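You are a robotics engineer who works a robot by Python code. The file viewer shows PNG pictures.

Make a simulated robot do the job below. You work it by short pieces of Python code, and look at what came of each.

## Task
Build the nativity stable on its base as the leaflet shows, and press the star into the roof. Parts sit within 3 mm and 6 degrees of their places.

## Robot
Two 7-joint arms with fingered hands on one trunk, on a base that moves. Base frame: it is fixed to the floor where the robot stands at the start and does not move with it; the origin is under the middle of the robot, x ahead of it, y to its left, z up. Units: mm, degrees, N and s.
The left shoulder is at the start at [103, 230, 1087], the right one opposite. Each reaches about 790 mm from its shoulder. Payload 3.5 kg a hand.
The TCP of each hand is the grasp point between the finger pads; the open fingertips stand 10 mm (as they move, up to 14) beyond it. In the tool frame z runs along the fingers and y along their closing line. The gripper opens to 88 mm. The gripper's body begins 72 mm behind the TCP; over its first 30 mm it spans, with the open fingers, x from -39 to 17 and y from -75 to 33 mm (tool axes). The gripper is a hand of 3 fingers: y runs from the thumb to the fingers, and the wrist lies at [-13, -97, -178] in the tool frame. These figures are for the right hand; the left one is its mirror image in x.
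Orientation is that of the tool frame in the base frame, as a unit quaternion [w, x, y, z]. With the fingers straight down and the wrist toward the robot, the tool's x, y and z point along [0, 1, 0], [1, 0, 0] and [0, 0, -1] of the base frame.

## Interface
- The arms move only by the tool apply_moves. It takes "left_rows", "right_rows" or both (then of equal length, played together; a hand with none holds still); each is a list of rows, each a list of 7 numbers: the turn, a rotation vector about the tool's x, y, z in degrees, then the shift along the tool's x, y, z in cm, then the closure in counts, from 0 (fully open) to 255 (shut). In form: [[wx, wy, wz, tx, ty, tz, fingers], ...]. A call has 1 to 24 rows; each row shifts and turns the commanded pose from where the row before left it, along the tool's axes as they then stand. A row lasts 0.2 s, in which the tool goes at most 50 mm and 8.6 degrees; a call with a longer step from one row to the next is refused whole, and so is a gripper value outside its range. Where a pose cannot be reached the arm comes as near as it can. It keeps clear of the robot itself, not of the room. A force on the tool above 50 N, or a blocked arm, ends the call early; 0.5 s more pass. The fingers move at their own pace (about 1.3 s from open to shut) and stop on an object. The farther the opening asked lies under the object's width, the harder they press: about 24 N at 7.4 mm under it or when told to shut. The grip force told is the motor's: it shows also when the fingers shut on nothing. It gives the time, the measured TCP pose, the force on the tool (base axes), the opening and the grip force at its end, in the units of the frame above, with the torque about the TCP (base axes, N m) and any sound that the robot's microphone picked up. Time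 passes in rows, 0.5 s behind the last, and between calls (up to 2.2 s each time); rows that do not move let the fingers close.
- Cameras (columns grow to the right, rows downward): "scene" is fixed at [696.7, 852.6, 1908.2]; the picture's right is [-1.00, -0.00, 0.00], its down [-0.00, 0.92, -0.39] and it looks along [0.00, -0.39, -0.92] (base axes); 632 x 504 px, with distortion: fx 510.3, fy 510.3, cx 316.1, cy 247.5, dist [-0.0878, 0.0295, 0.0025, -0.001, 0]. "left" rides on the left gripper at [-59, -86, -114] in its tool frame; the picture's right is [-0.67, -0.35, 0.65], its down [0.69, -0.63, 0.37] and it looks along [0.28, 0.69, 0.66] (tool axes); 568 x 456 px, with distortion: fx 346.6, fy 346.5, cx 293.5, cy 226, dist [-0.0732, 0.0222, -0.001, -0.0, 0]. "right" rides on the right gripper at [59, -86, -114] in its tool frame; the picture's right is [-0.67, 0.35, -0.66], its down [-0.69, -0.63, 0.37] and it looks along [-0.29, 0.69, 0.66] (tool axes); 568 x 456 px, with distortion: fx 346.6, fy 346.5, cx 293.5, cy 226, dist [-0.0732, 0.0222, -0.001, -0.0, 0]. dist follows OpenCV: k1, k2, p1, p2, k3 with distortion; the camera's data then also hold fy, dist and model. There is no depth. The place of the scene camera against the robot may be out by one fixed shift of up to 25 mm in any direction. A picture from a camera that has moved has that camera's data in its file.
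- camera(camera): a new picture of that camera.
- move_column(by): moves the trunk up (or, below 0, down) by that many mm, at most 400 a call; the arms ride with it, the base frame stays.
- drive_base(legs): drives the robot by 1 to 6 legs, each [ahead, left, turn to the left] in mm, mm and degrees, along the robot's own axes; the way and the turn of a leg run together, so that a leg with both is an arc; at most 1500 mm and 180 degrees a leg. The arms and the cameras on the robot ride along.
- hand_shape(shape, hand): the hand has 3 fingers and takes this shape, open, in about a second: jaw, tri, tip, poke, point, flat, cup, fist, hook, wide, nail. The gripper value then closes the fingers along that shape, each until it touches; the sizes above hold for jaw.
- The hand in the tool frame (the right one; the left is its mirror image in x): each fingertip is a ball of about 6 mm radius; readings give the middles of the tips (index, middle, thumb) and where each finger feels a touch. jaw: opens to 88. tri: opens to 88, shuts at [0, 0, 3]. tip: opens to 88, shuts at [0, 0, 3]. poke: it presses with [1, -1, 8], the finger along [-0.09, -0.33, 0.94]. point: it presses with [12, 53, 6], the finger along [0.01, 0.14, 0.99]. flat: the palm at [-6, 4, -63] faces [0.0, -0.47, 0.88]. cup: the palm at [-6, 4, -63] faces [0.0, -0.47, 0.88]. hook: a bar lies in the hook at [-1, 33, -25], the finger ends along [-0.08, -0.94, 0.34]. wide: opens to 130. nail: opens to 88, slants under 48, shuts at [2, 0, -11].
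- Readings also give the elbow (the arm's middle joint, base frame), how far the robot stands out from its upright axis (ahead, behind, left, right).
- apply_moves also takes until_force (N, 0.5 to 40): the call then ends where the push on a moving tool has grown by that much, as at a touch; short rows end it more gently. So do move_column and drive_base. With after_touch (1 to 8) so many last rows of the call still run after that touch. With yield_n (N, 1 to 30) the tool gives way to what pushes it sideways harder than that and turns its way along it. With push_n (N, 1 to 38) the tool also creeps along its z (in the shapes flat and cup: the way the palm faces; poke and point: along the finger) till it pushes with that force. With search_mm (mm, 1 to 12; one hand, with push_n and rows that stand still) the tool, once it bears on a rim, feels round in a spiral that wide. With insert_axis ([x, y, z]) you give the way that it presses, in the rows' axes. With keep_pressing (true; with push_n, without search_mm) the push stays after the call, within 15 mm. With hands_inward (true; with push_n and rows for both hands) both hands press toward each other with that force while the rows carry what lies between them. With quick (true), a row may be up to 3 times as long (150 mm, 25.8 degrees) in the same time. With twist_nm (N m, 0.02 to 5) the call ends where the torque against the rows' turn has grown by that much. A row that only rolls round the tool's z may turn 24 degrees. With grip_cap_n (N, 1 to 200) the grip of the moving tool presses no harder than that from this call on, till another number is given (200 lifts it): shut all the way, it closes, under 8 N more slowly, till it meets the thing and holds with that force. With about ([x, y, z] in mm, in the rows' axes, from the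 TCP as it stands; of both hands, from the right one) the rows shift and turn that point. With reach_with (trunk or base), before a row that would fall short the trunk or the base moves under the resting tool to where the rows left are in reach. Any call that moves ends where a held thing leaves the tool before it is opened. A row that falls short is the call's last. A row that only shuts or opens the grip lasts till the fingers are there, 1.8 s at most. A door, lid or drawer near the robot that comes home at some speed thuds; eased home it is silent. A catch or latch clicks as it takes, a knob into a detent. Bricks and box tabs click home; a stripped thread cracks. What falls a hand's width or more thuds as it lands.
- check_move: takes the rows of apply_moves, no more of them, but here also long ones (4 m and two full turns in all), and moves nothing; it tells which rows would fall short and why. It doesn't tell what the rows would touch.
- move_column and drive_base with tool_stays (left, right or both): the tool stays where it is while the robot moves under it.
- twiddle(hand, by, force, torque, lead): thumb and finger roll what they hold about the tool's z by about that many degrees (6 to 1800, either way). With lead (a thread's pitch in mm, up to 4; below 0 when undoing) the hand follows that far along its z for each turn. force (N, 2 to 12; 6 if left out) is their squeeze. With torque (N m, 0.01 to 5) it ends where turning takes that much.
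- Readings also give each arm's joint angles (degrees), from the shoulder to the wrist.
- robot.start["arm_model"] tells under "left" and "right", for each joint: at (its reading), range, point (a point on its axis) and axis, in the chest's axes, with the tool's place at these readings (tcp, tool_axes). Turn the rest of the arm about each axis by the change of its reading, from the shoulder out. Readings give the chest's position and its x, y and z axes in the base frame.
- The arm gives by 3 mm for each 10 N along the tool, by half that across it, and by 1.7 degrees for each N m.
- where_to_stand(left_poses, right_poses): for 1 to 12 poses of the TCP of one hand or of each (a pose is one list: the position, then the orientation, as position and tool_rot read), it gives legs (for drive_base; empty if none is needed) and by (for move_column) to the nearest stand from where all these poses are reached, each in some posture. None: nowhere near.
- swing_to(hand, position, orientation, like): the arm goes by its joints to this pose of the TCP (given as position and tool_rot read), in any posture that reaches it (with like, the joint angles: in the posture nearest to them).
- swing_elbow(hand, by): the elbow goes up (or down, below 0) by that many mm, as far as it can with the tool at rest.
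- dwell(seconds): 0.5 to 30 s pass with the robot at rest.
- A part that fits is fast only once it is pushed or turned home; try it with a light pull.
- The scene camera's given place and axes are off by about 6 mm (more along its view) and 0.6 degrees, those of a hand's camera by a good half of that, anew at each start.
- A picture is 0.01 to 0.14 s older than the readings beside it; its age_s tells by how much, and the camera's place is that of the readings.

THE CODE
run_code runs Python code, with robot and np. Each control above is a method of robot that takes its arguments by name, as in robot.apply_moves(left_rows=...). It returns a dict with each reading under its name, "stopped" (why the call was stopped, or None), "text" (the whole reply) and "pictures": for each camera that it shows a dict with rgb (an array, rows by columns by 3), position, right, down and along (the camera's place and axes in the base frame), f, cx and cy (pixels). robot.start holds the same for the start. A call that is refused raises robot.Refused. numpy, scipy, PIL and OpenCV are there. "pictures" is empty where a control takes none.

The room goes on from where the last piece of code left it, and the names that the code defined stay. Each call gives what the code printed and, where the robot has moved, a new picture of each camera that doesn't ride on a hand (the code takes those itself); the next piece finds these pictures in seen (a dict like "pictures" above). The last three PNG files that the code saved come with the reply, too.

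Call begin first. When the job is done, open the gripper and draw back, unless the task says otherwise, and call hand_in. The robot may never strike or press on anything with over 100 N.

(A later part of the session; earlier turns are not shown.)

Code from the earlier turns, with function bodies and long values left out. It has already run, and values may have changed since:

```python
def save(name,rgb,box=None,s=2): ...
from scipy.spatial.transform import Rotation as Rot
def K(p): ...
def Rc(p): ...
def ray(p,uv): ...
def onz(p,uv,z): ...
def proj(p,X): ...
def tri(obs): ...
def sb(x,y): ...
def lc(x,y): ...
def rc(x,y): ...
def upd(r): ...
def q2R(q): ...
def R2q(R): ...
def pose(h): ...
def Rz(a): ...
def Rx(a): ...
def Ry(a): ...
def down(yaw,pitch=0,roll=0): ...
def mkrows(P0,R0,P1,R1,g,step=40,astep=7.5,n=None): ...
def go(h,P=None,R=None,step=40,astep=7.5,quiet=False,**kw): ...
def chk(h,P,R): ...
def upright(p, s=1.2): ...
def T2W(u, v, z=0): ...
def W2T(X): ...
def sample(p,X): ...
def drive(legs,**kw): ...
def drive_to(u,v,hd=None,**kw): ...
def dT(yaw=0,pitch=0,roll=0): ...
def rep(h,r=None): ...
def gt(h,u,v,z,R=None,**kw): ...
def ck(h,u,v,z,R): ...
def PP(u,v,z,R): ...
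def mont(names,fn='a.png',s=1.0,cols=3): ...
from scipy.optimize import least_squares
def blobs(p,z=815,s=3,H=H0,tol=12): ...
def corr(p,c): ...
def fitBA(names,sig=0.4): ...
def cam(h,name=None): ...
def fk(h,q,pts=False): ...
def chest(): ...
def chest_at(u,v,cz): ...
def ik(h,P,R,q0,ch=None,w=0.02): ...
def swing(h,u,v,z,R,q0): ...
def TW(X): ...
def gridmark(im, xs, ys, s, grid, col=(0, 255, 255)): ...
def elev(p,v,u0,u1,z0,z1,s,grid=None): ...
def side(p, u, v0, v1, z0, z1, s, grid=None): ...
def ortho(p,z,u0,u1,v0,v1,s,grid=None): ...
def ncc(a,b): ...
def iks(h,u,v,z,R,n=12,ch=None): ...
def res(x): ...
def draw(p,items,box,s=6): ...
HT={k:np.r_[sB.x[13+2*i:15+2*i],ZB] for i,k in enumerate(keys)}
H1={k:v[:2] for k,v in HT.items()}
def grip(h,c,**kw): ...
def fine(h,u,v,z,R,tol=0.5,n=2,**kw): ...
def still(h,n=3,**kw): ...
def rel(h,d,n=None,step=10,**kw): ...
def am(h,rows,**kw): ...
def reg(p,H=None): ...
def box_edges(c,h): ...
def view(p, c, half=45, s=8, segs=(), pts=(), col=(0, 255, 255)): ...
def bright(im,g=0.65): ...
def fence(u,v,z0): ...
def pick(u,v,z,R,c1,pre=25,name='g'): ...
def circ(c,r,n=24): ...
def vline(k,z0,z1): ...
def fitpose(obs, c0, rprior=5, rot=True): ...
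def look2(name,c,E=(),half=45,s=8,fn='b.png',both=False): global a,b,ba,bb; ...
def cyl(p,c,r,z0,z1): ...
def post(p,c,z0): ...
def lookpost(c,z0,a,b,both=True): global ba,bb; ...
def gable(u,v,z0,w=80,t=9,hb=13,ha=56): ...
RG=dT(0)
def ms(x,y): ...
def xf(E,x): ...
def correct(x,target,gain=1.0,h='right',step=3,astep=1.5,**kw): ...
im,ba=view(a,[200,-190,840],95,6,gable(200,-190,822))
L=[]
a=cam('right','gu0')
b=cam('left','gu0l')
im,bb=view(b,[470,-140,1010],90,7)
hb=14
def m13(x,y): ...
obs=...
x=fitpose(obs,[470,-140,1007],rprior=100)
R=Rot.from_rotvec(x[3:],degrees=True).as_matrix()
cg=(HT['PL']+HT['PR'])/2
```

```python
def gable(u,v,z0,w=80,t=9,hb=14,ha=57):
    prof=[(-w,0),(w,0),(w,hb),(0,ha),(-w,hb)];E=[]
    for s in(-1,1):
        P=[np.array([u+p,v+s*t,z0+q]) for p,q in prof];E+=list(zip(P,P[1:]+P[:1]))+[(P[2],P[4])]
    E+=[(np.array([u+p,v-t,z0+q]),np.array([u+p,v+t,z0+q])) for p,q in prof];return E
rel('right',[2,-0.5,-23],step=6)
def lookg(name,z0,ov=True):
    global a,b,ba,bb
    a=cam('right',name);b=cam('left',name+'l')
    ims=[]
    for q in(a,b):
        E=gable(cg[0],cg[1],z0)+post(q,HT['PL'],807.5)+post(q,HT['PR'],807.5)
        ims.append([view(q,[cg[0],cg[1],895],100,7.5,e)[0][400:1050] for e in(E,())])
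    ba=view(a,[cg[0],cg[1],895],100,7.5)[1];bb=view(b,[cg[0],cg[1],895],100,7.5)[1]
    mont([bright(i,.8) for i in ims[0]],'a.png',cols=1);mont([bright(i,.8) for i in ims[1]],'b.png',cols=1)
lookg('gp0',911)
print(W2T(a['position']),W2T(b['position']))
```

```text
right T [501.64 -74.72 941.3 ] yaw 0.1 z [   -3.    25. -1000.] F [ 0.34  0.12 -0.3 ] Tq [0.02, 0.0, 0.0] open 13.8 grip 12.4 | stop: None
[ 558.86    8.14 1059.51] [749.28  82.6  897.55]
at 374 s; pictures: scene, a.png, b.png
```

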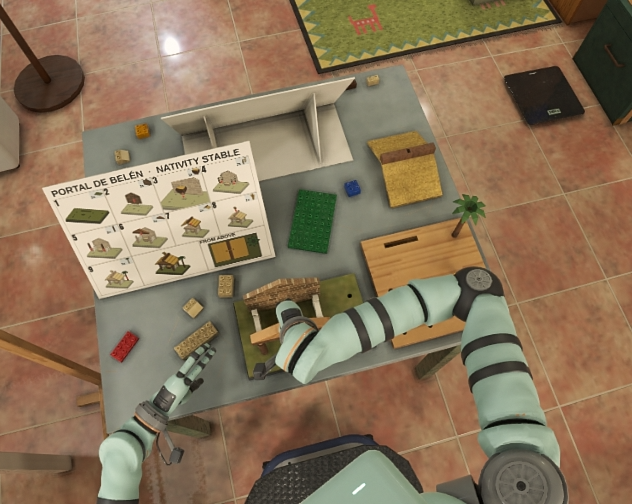

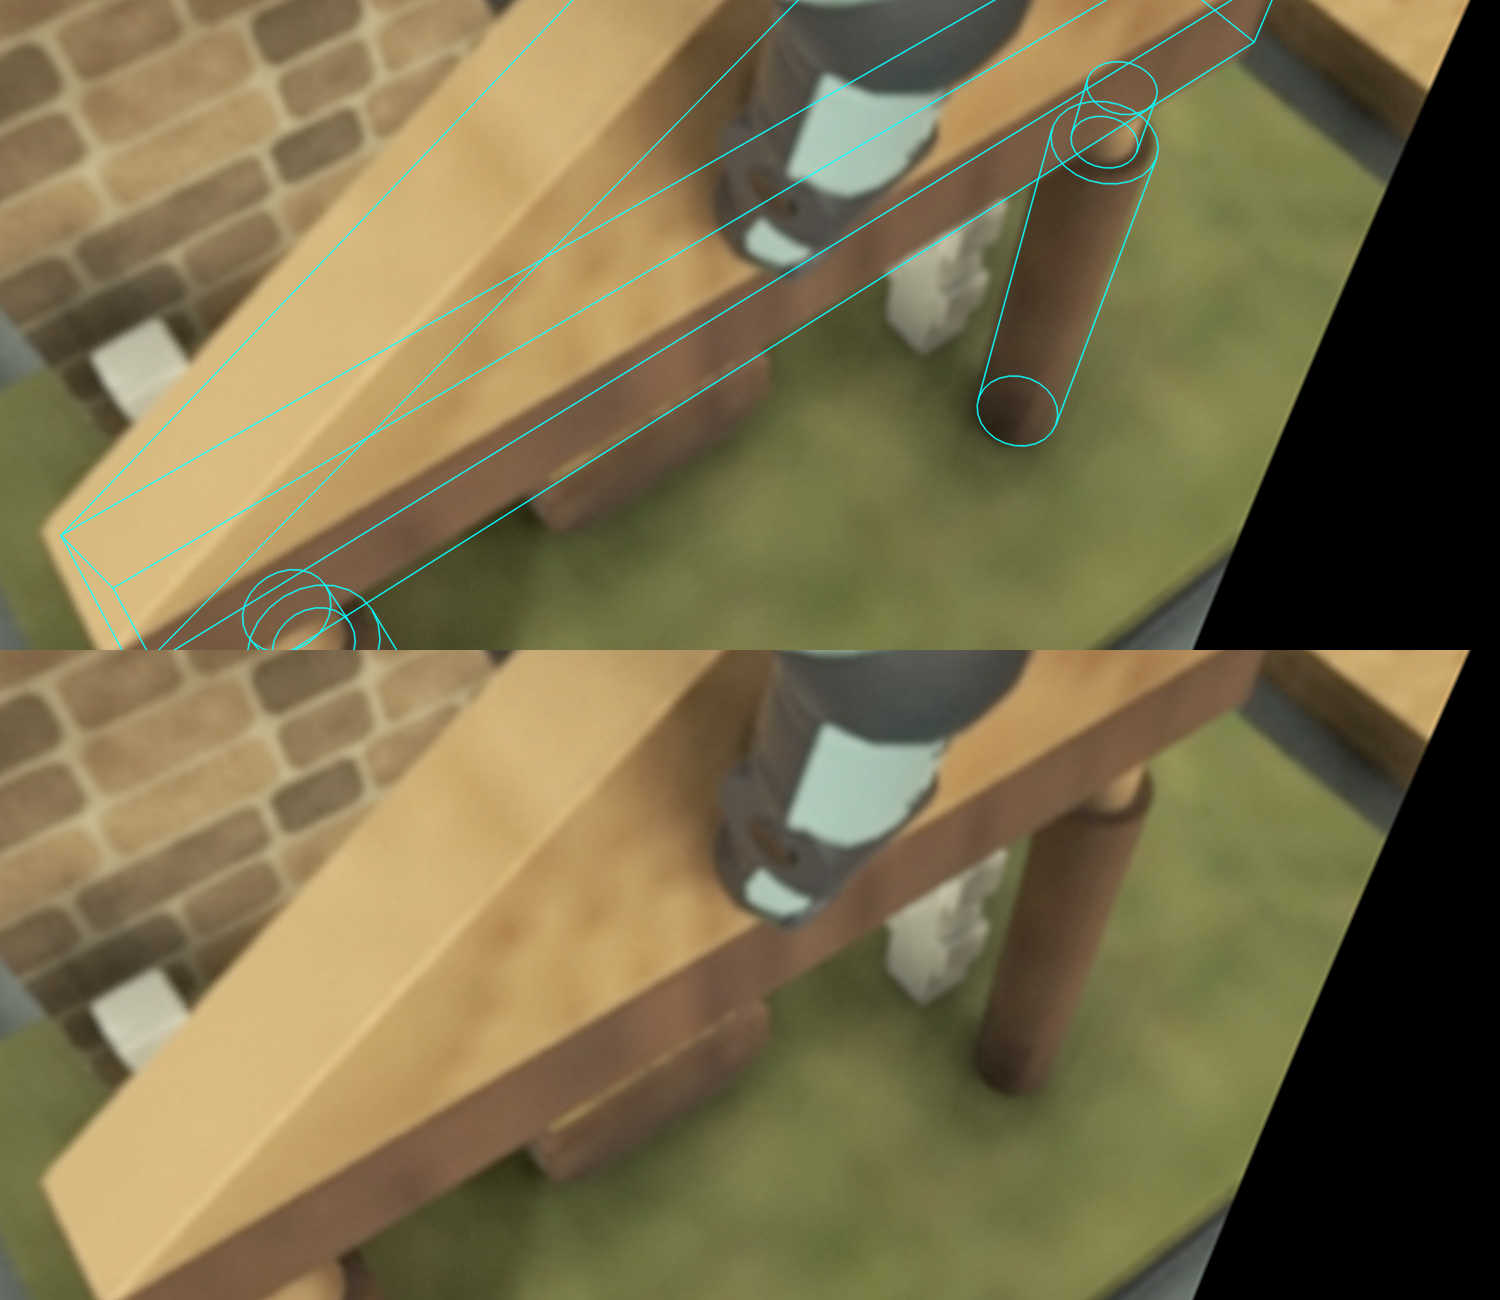

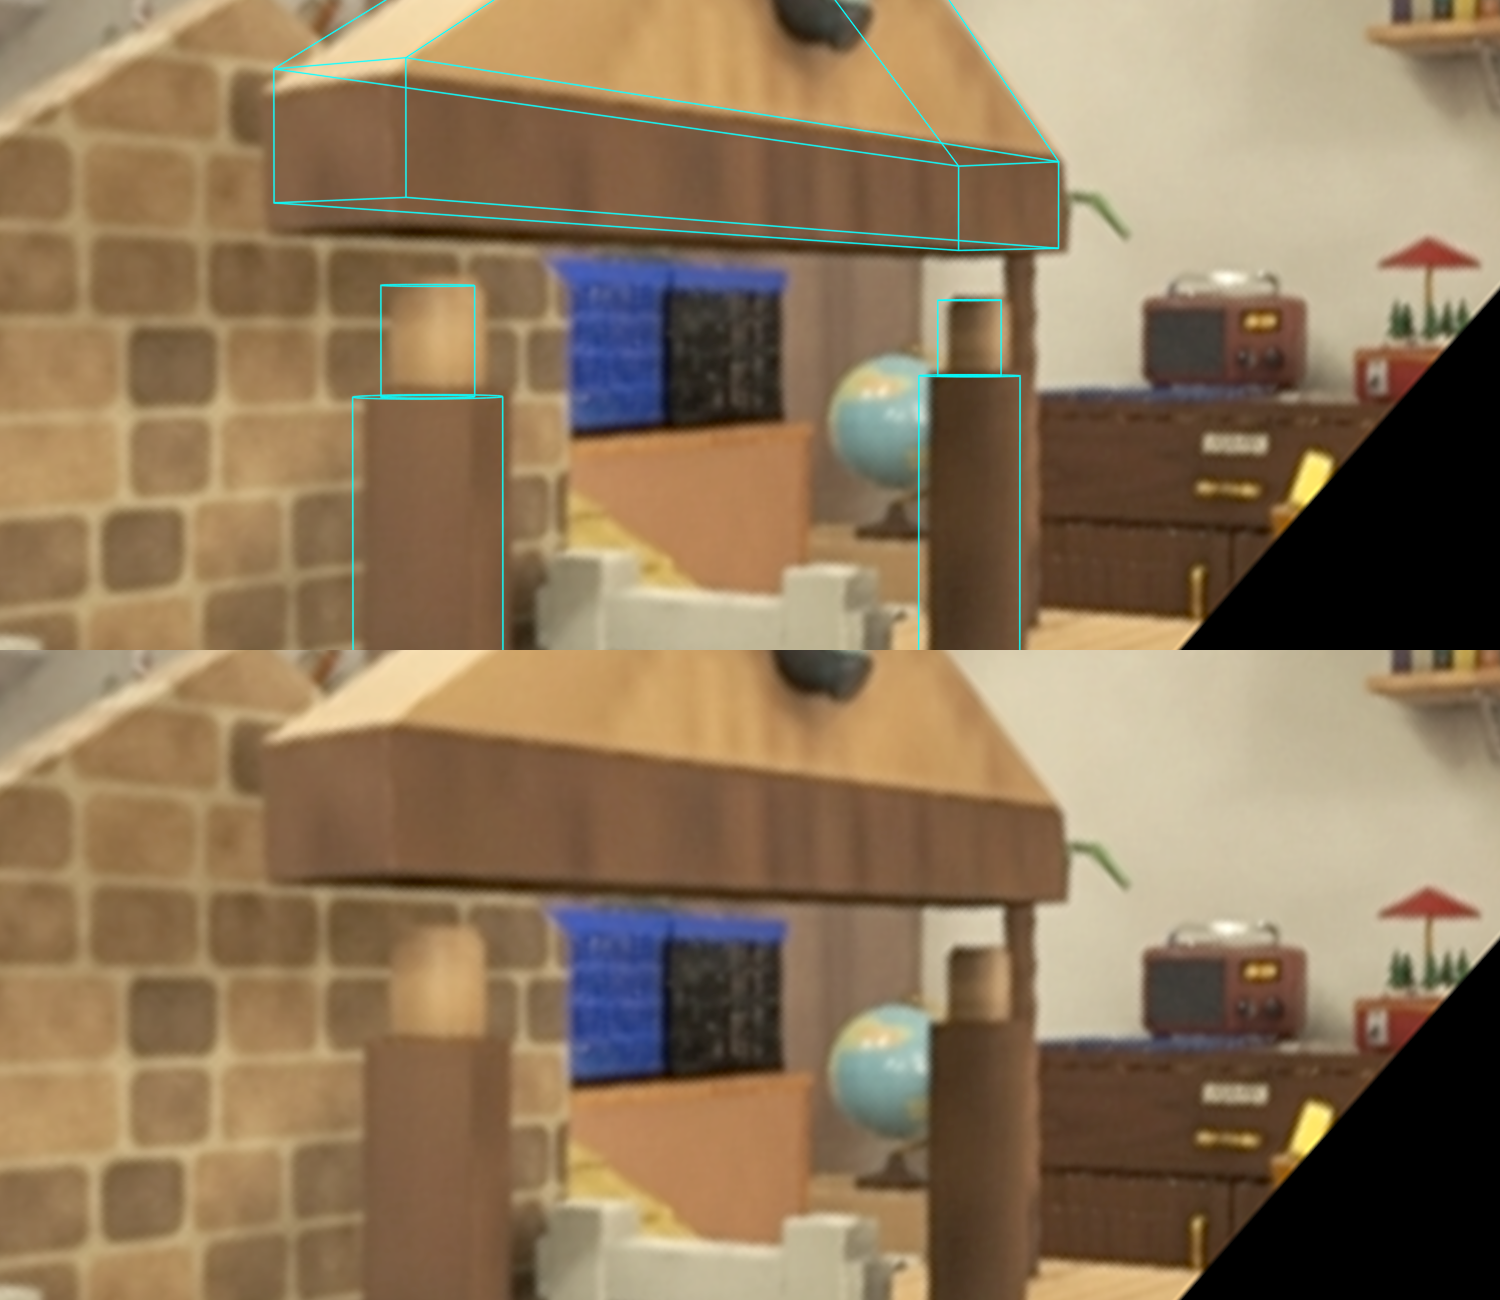

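```python
im=bright(view(a,[cg[0],cg[1],895],100,7.5)[0],.8)
im=gridmark(im,(0,1),(0,1),1,100)
mont([im[800:1400,0:750],im[250:850,750:1500]],cols=2)
```

```text
at 374 s; pictures: a.png
```

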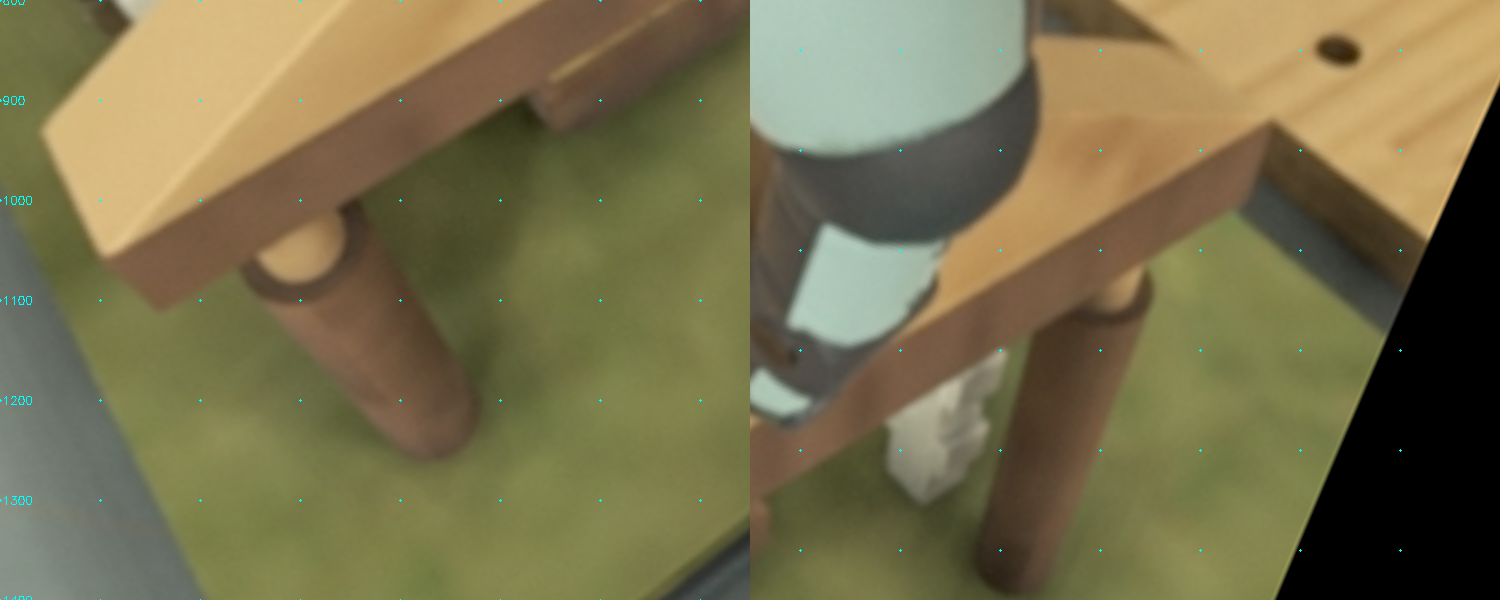

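```python
def fit2(obs,refs,c0,pics,rprior=50,sp=0.7,sr=0.2):
    def f(x):
        R=Rot.from_rotvec(x[3:6],degrees=True).as_matrix();Q={id(p):corr(p,x[6+6*i:12+6*i]) for i,p in enumerate(pics)}
        r=[(proj(Q[id(p)],T2W(*(x[:3]+R@np.array(m,float))))[0]-uv)/0.5 for p,uv,m in obs]+[(proj(Q[id(p)],T2W(*m))[0]-uv)/0.4 for p,uv,m in refs]
        return np.r_[np.concatenate(r),x[3:6]/rprior,x[6:]/np.tile([sp]*3+[sr]*3,len(pics))]
    s=least_squares(f,np.r_[c0,np.zeros(3+6*len(pics))]);n=2*(len(obs)+len(refs))
    print('pos',s.x[:3],'rot',s.x[3:6],'rms/sig %.2f'%np.sqrt(np.mean(s.fun[:n]**2)),'cam',s.x[6:]);return s.x[:6]
hb=15
obs=[(b,bb(*uv),m) for uv,m in[((267,634),(80,-9,0)),((394,628),(80,9,0)),((264,492),(80,-9,hb)),((392,474),(80,9,hb)),((1067,651),(-80,9,0)),((1064,562),(-80,9,hb))]]
obs+=[(a,ba(*uv),m) for uv,m in[((41,931),(80,-9,hb)),((107,1058),(80,9,hb)),((160,1111),(80,9,0)),((1272,372),(-80,9,hb)),((1245,455),(-80,9,0))]]
PLt=np.r_[H1['PL'],891];PRt=np.r_[H1['PR'],891]
refs=[(b,bb(437,789),PLt),(b,bb(979,771),PRt),(a,ba(303,1041),PLt),(a,ba(1099,536),PRt),(a,ba(431,1212),HT['PL']+[0,0,1]),(a,ba(1013,809),HT['PR']+[0,0,1])]
x=fit2(obs,refs,[cg[0],cg[1],910],[a,b])
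x[5]-=0.18
correct(x,[cg[0],cg[1],906.5],gain=1)
lookg('gp1',906.5)
```

```text
pos [500.16 -73.42 908.48] rot [ 2.27  0.52 -1.02] rms/sig 0.81 cam [-0.08  1.01  0.01  0.01 -0.05 -0.16 -0.58  0.46 -0.04 -0.14 -0.05  0.03]
to [500.36 -72.75 939.36]
right T [501.2  -72.34 940.8 ] yaw 1.0 z [    3.    -6. -1000.] F [-0.41 -0.    0.1 ] Tq [-0.04, 0.0, -0.01] open 13.7 grip 12.0 | stop: None
at 375 s; pictures: scene, a.png, b.png
```

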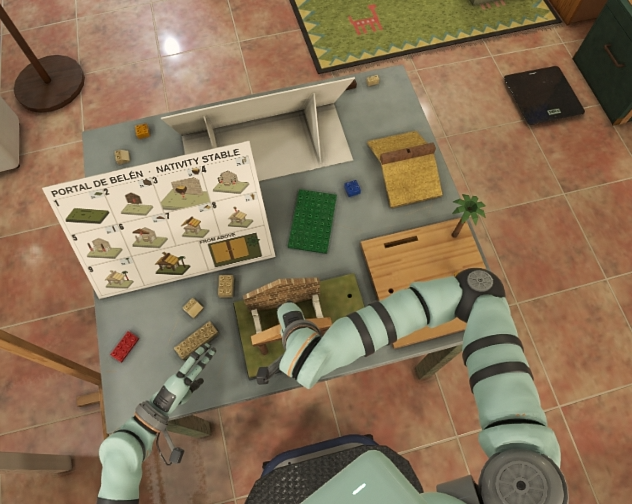

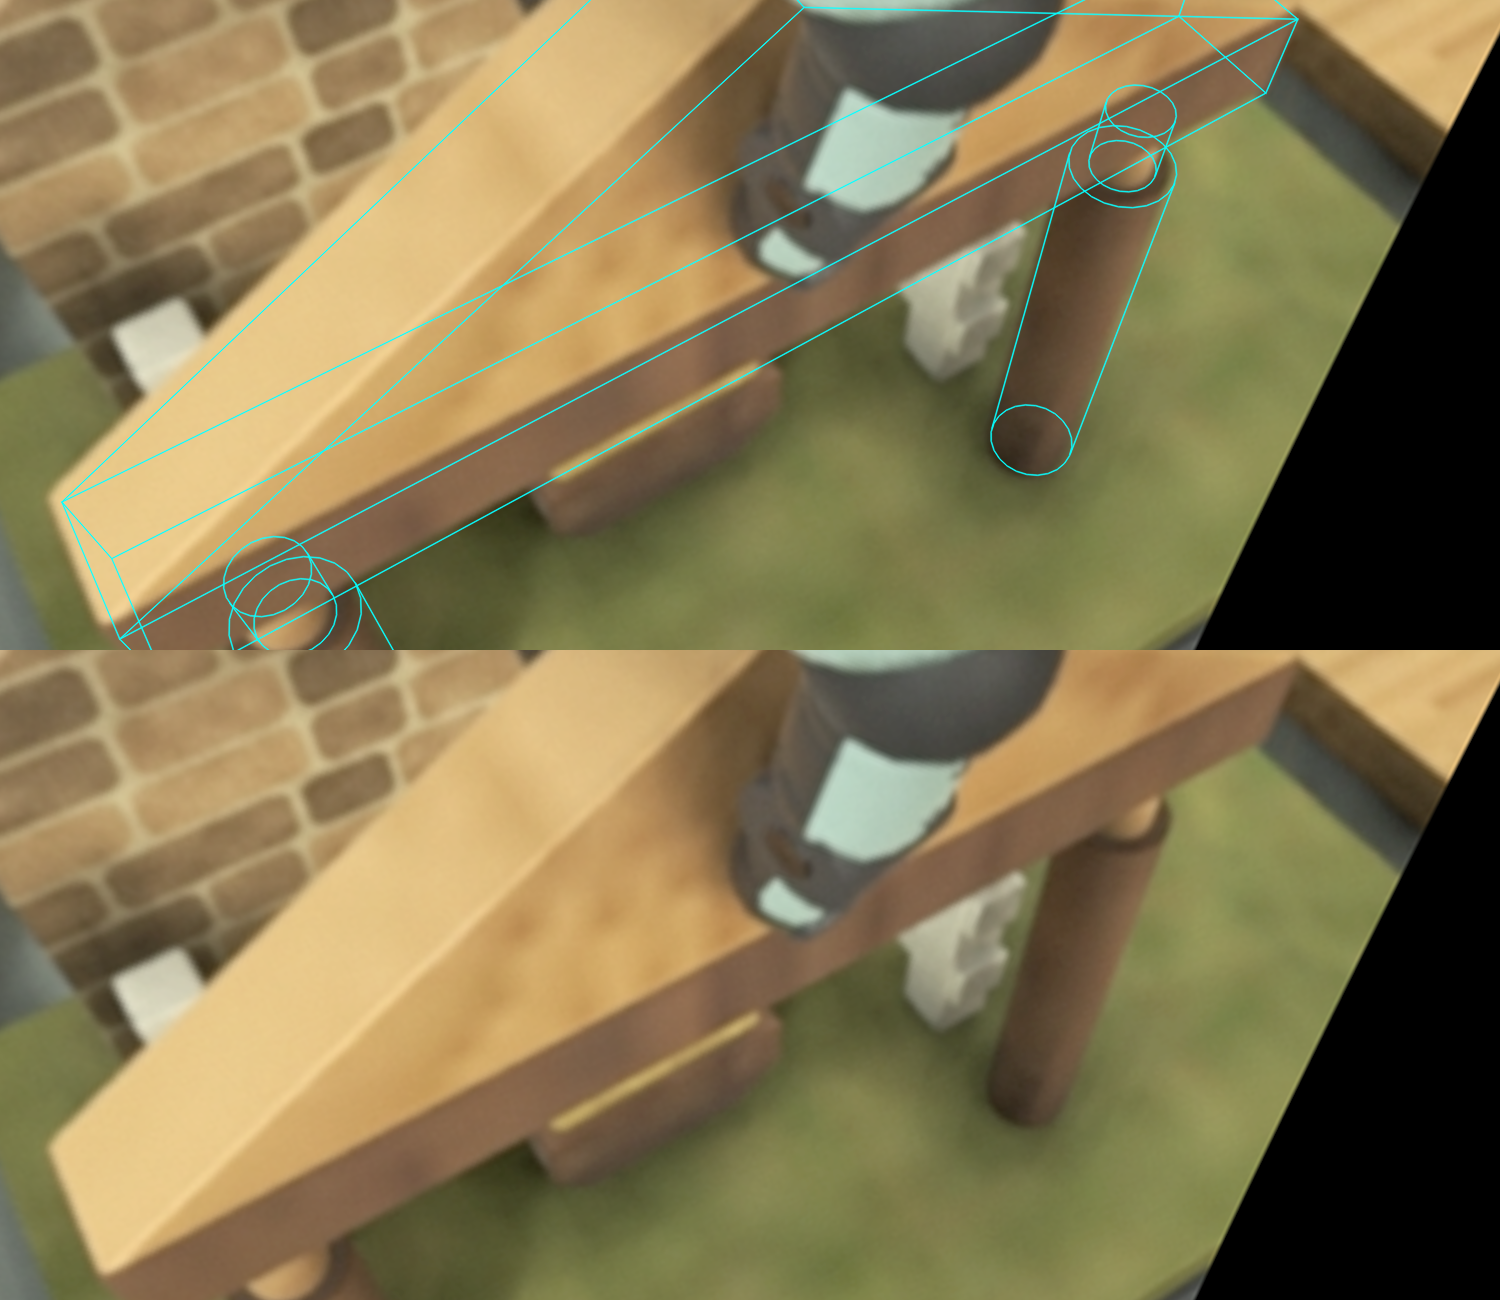

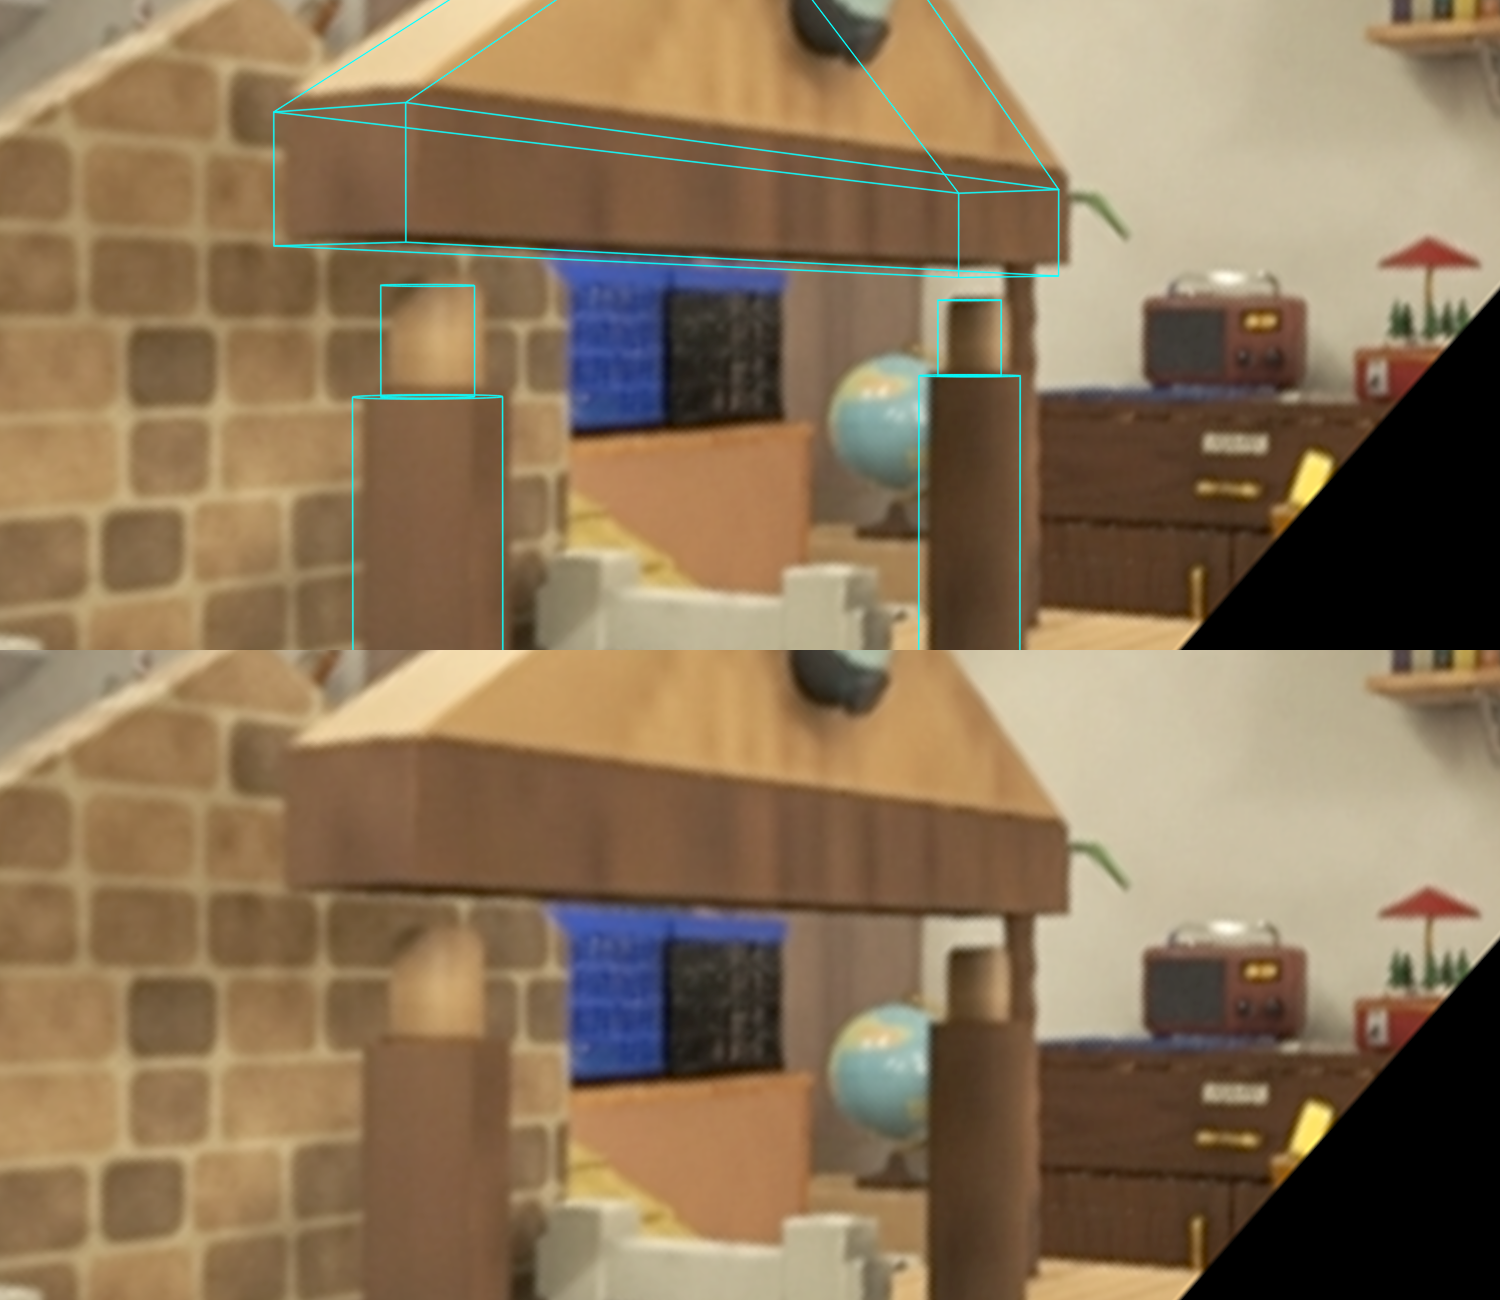

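```python
r=rel('right',[0,0,-21],step=1.3,until_force=4); print(r['right_touch'])
lookg('gp2',891)
```

```text
> stopped in row 12 (right hand): the force on the tool changed by as much as was asked; the commanded pose now lies on the row's line, as far along as the tool got
right T [500.89 -72.78 930.6 ] yaw 1.0 z [    1.    -6. -1000.] F [0.24 0.56 0.7 ] Tq [-0.01, 0.0, -0.04] open 14.9 grip 14.3 | stop: stopped in row 12 (right hand): the force on the tool changed by as much as was asked; the commanded pose now lies on the row's line, as far along as the tool got
[[3.9, 9.5, 2.4], [-10.1, 9.3, 2.9], [0.5, -9.7, 2.0]]
at 378 s; pictures: scene, a.png, b.png
```

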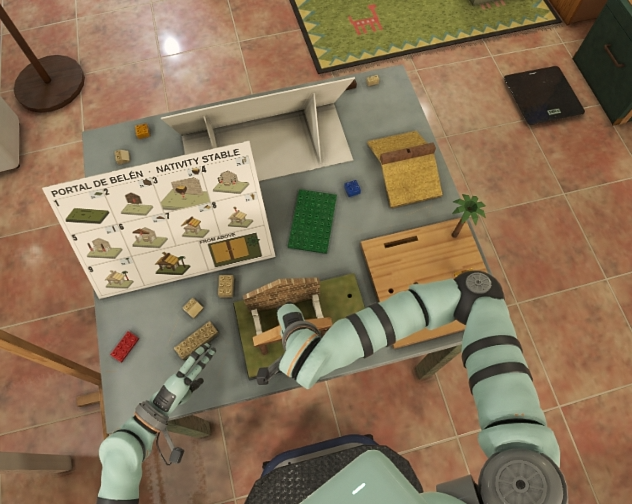

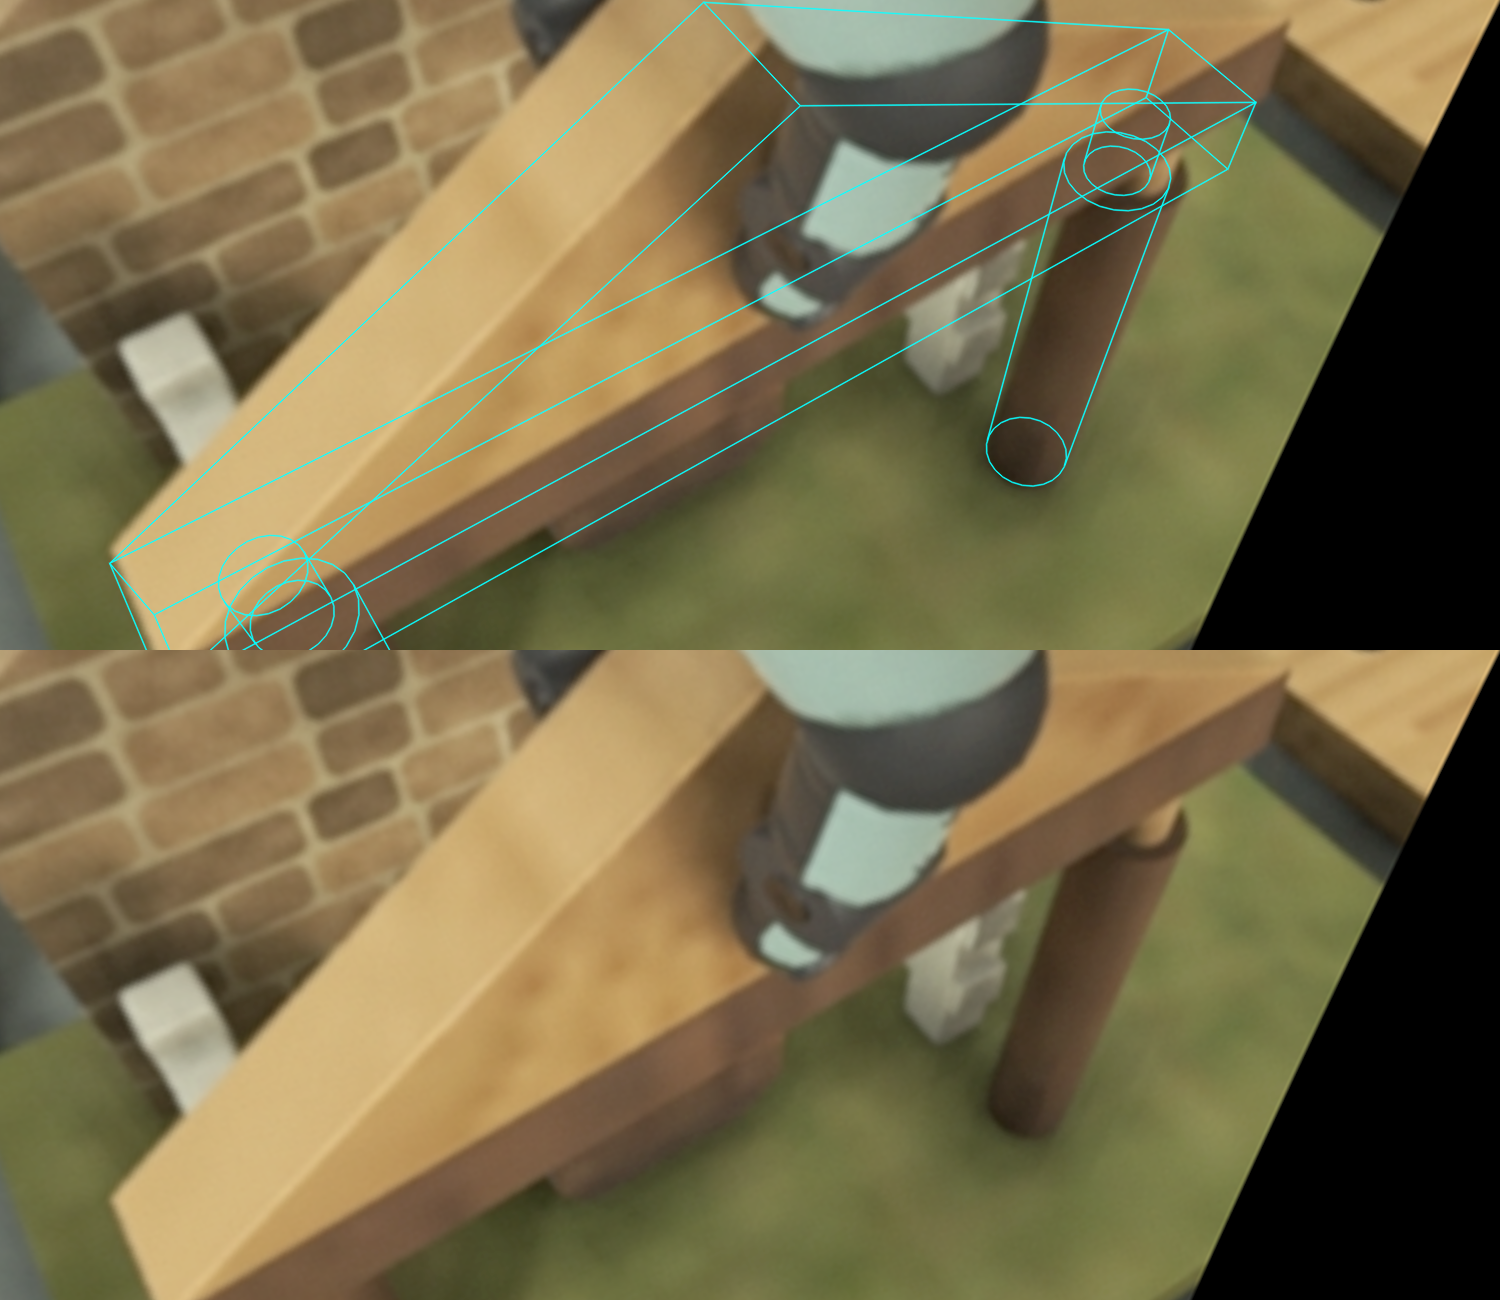

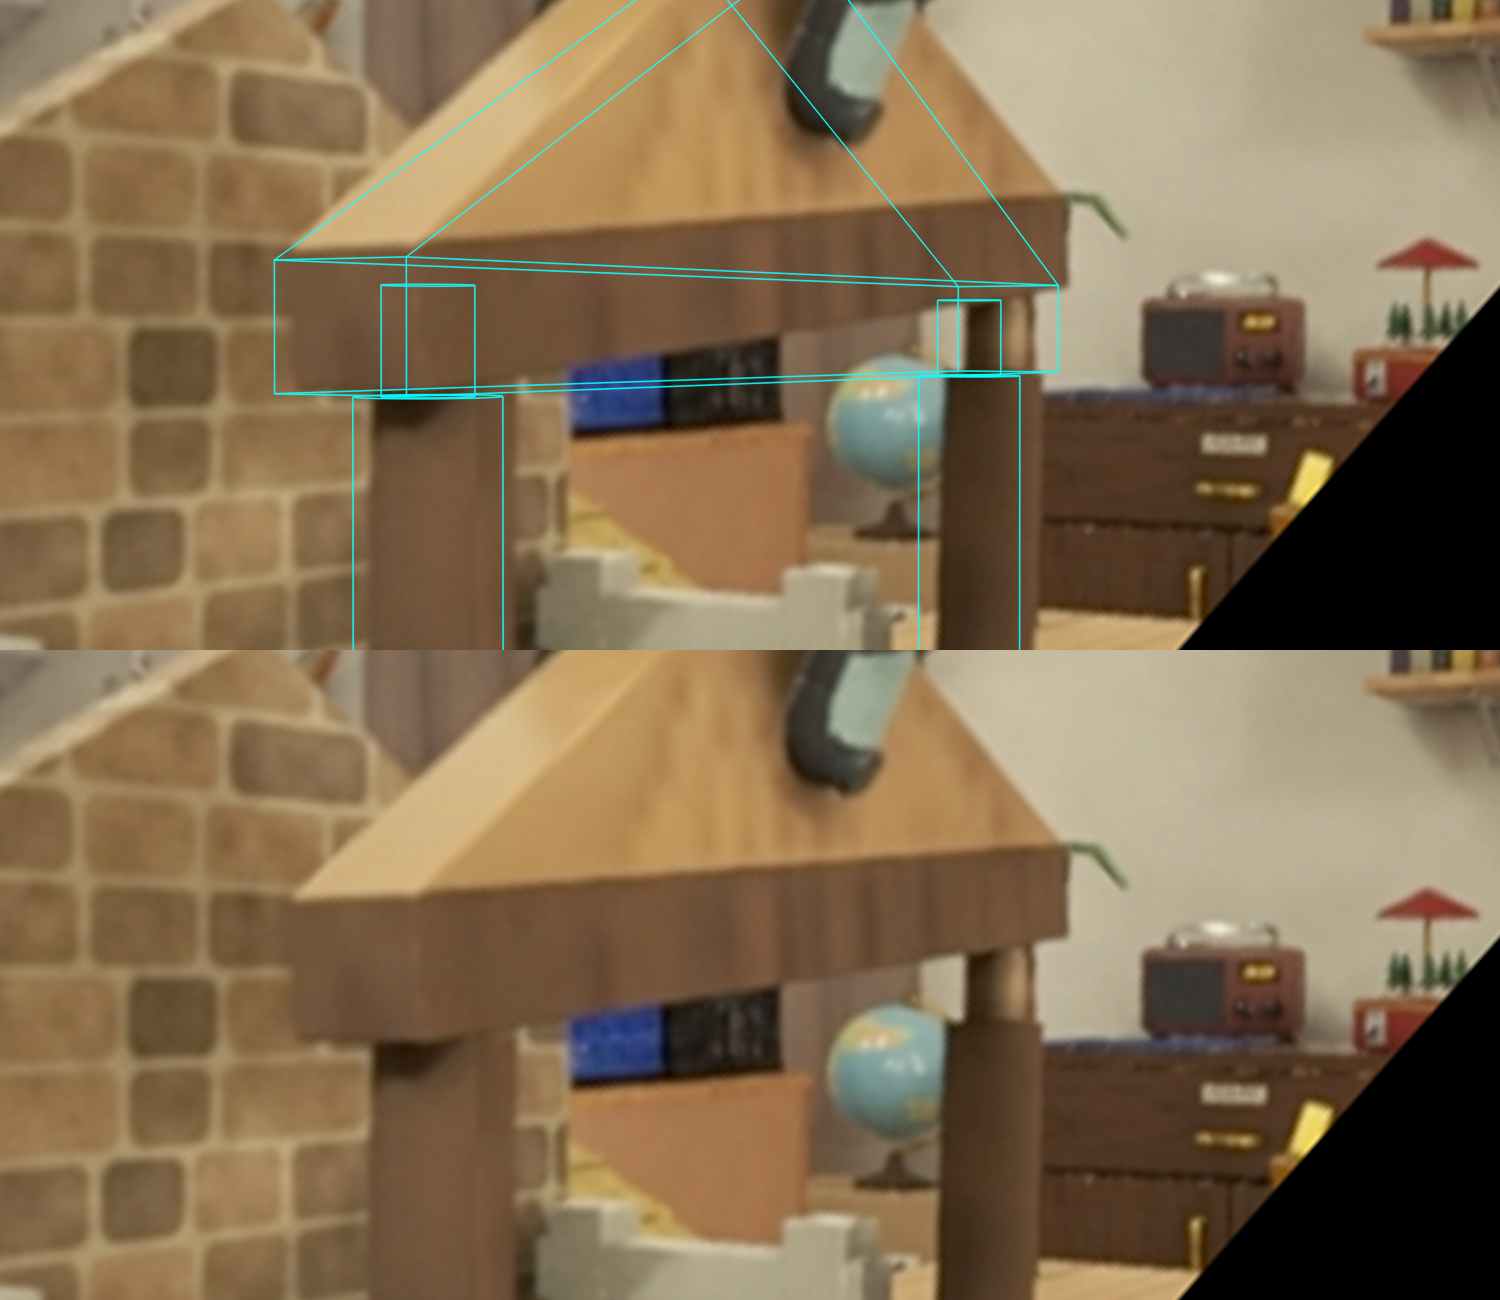

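```python
rel('right',[0,0,18],step=2,until_force=5)
lookg('gp3',914)
```

```text
right T [499.12 -74.09 948.1 ] yaw 1.2 z [    1.    -6. -1000.] F [ 0.15 -0.24  0.1 ] Tq [0.05, -0.02, 0.01] open 14.4 grip 13.7 | stop: None
at 380 s; pictures: scene, a.png, b.png
```

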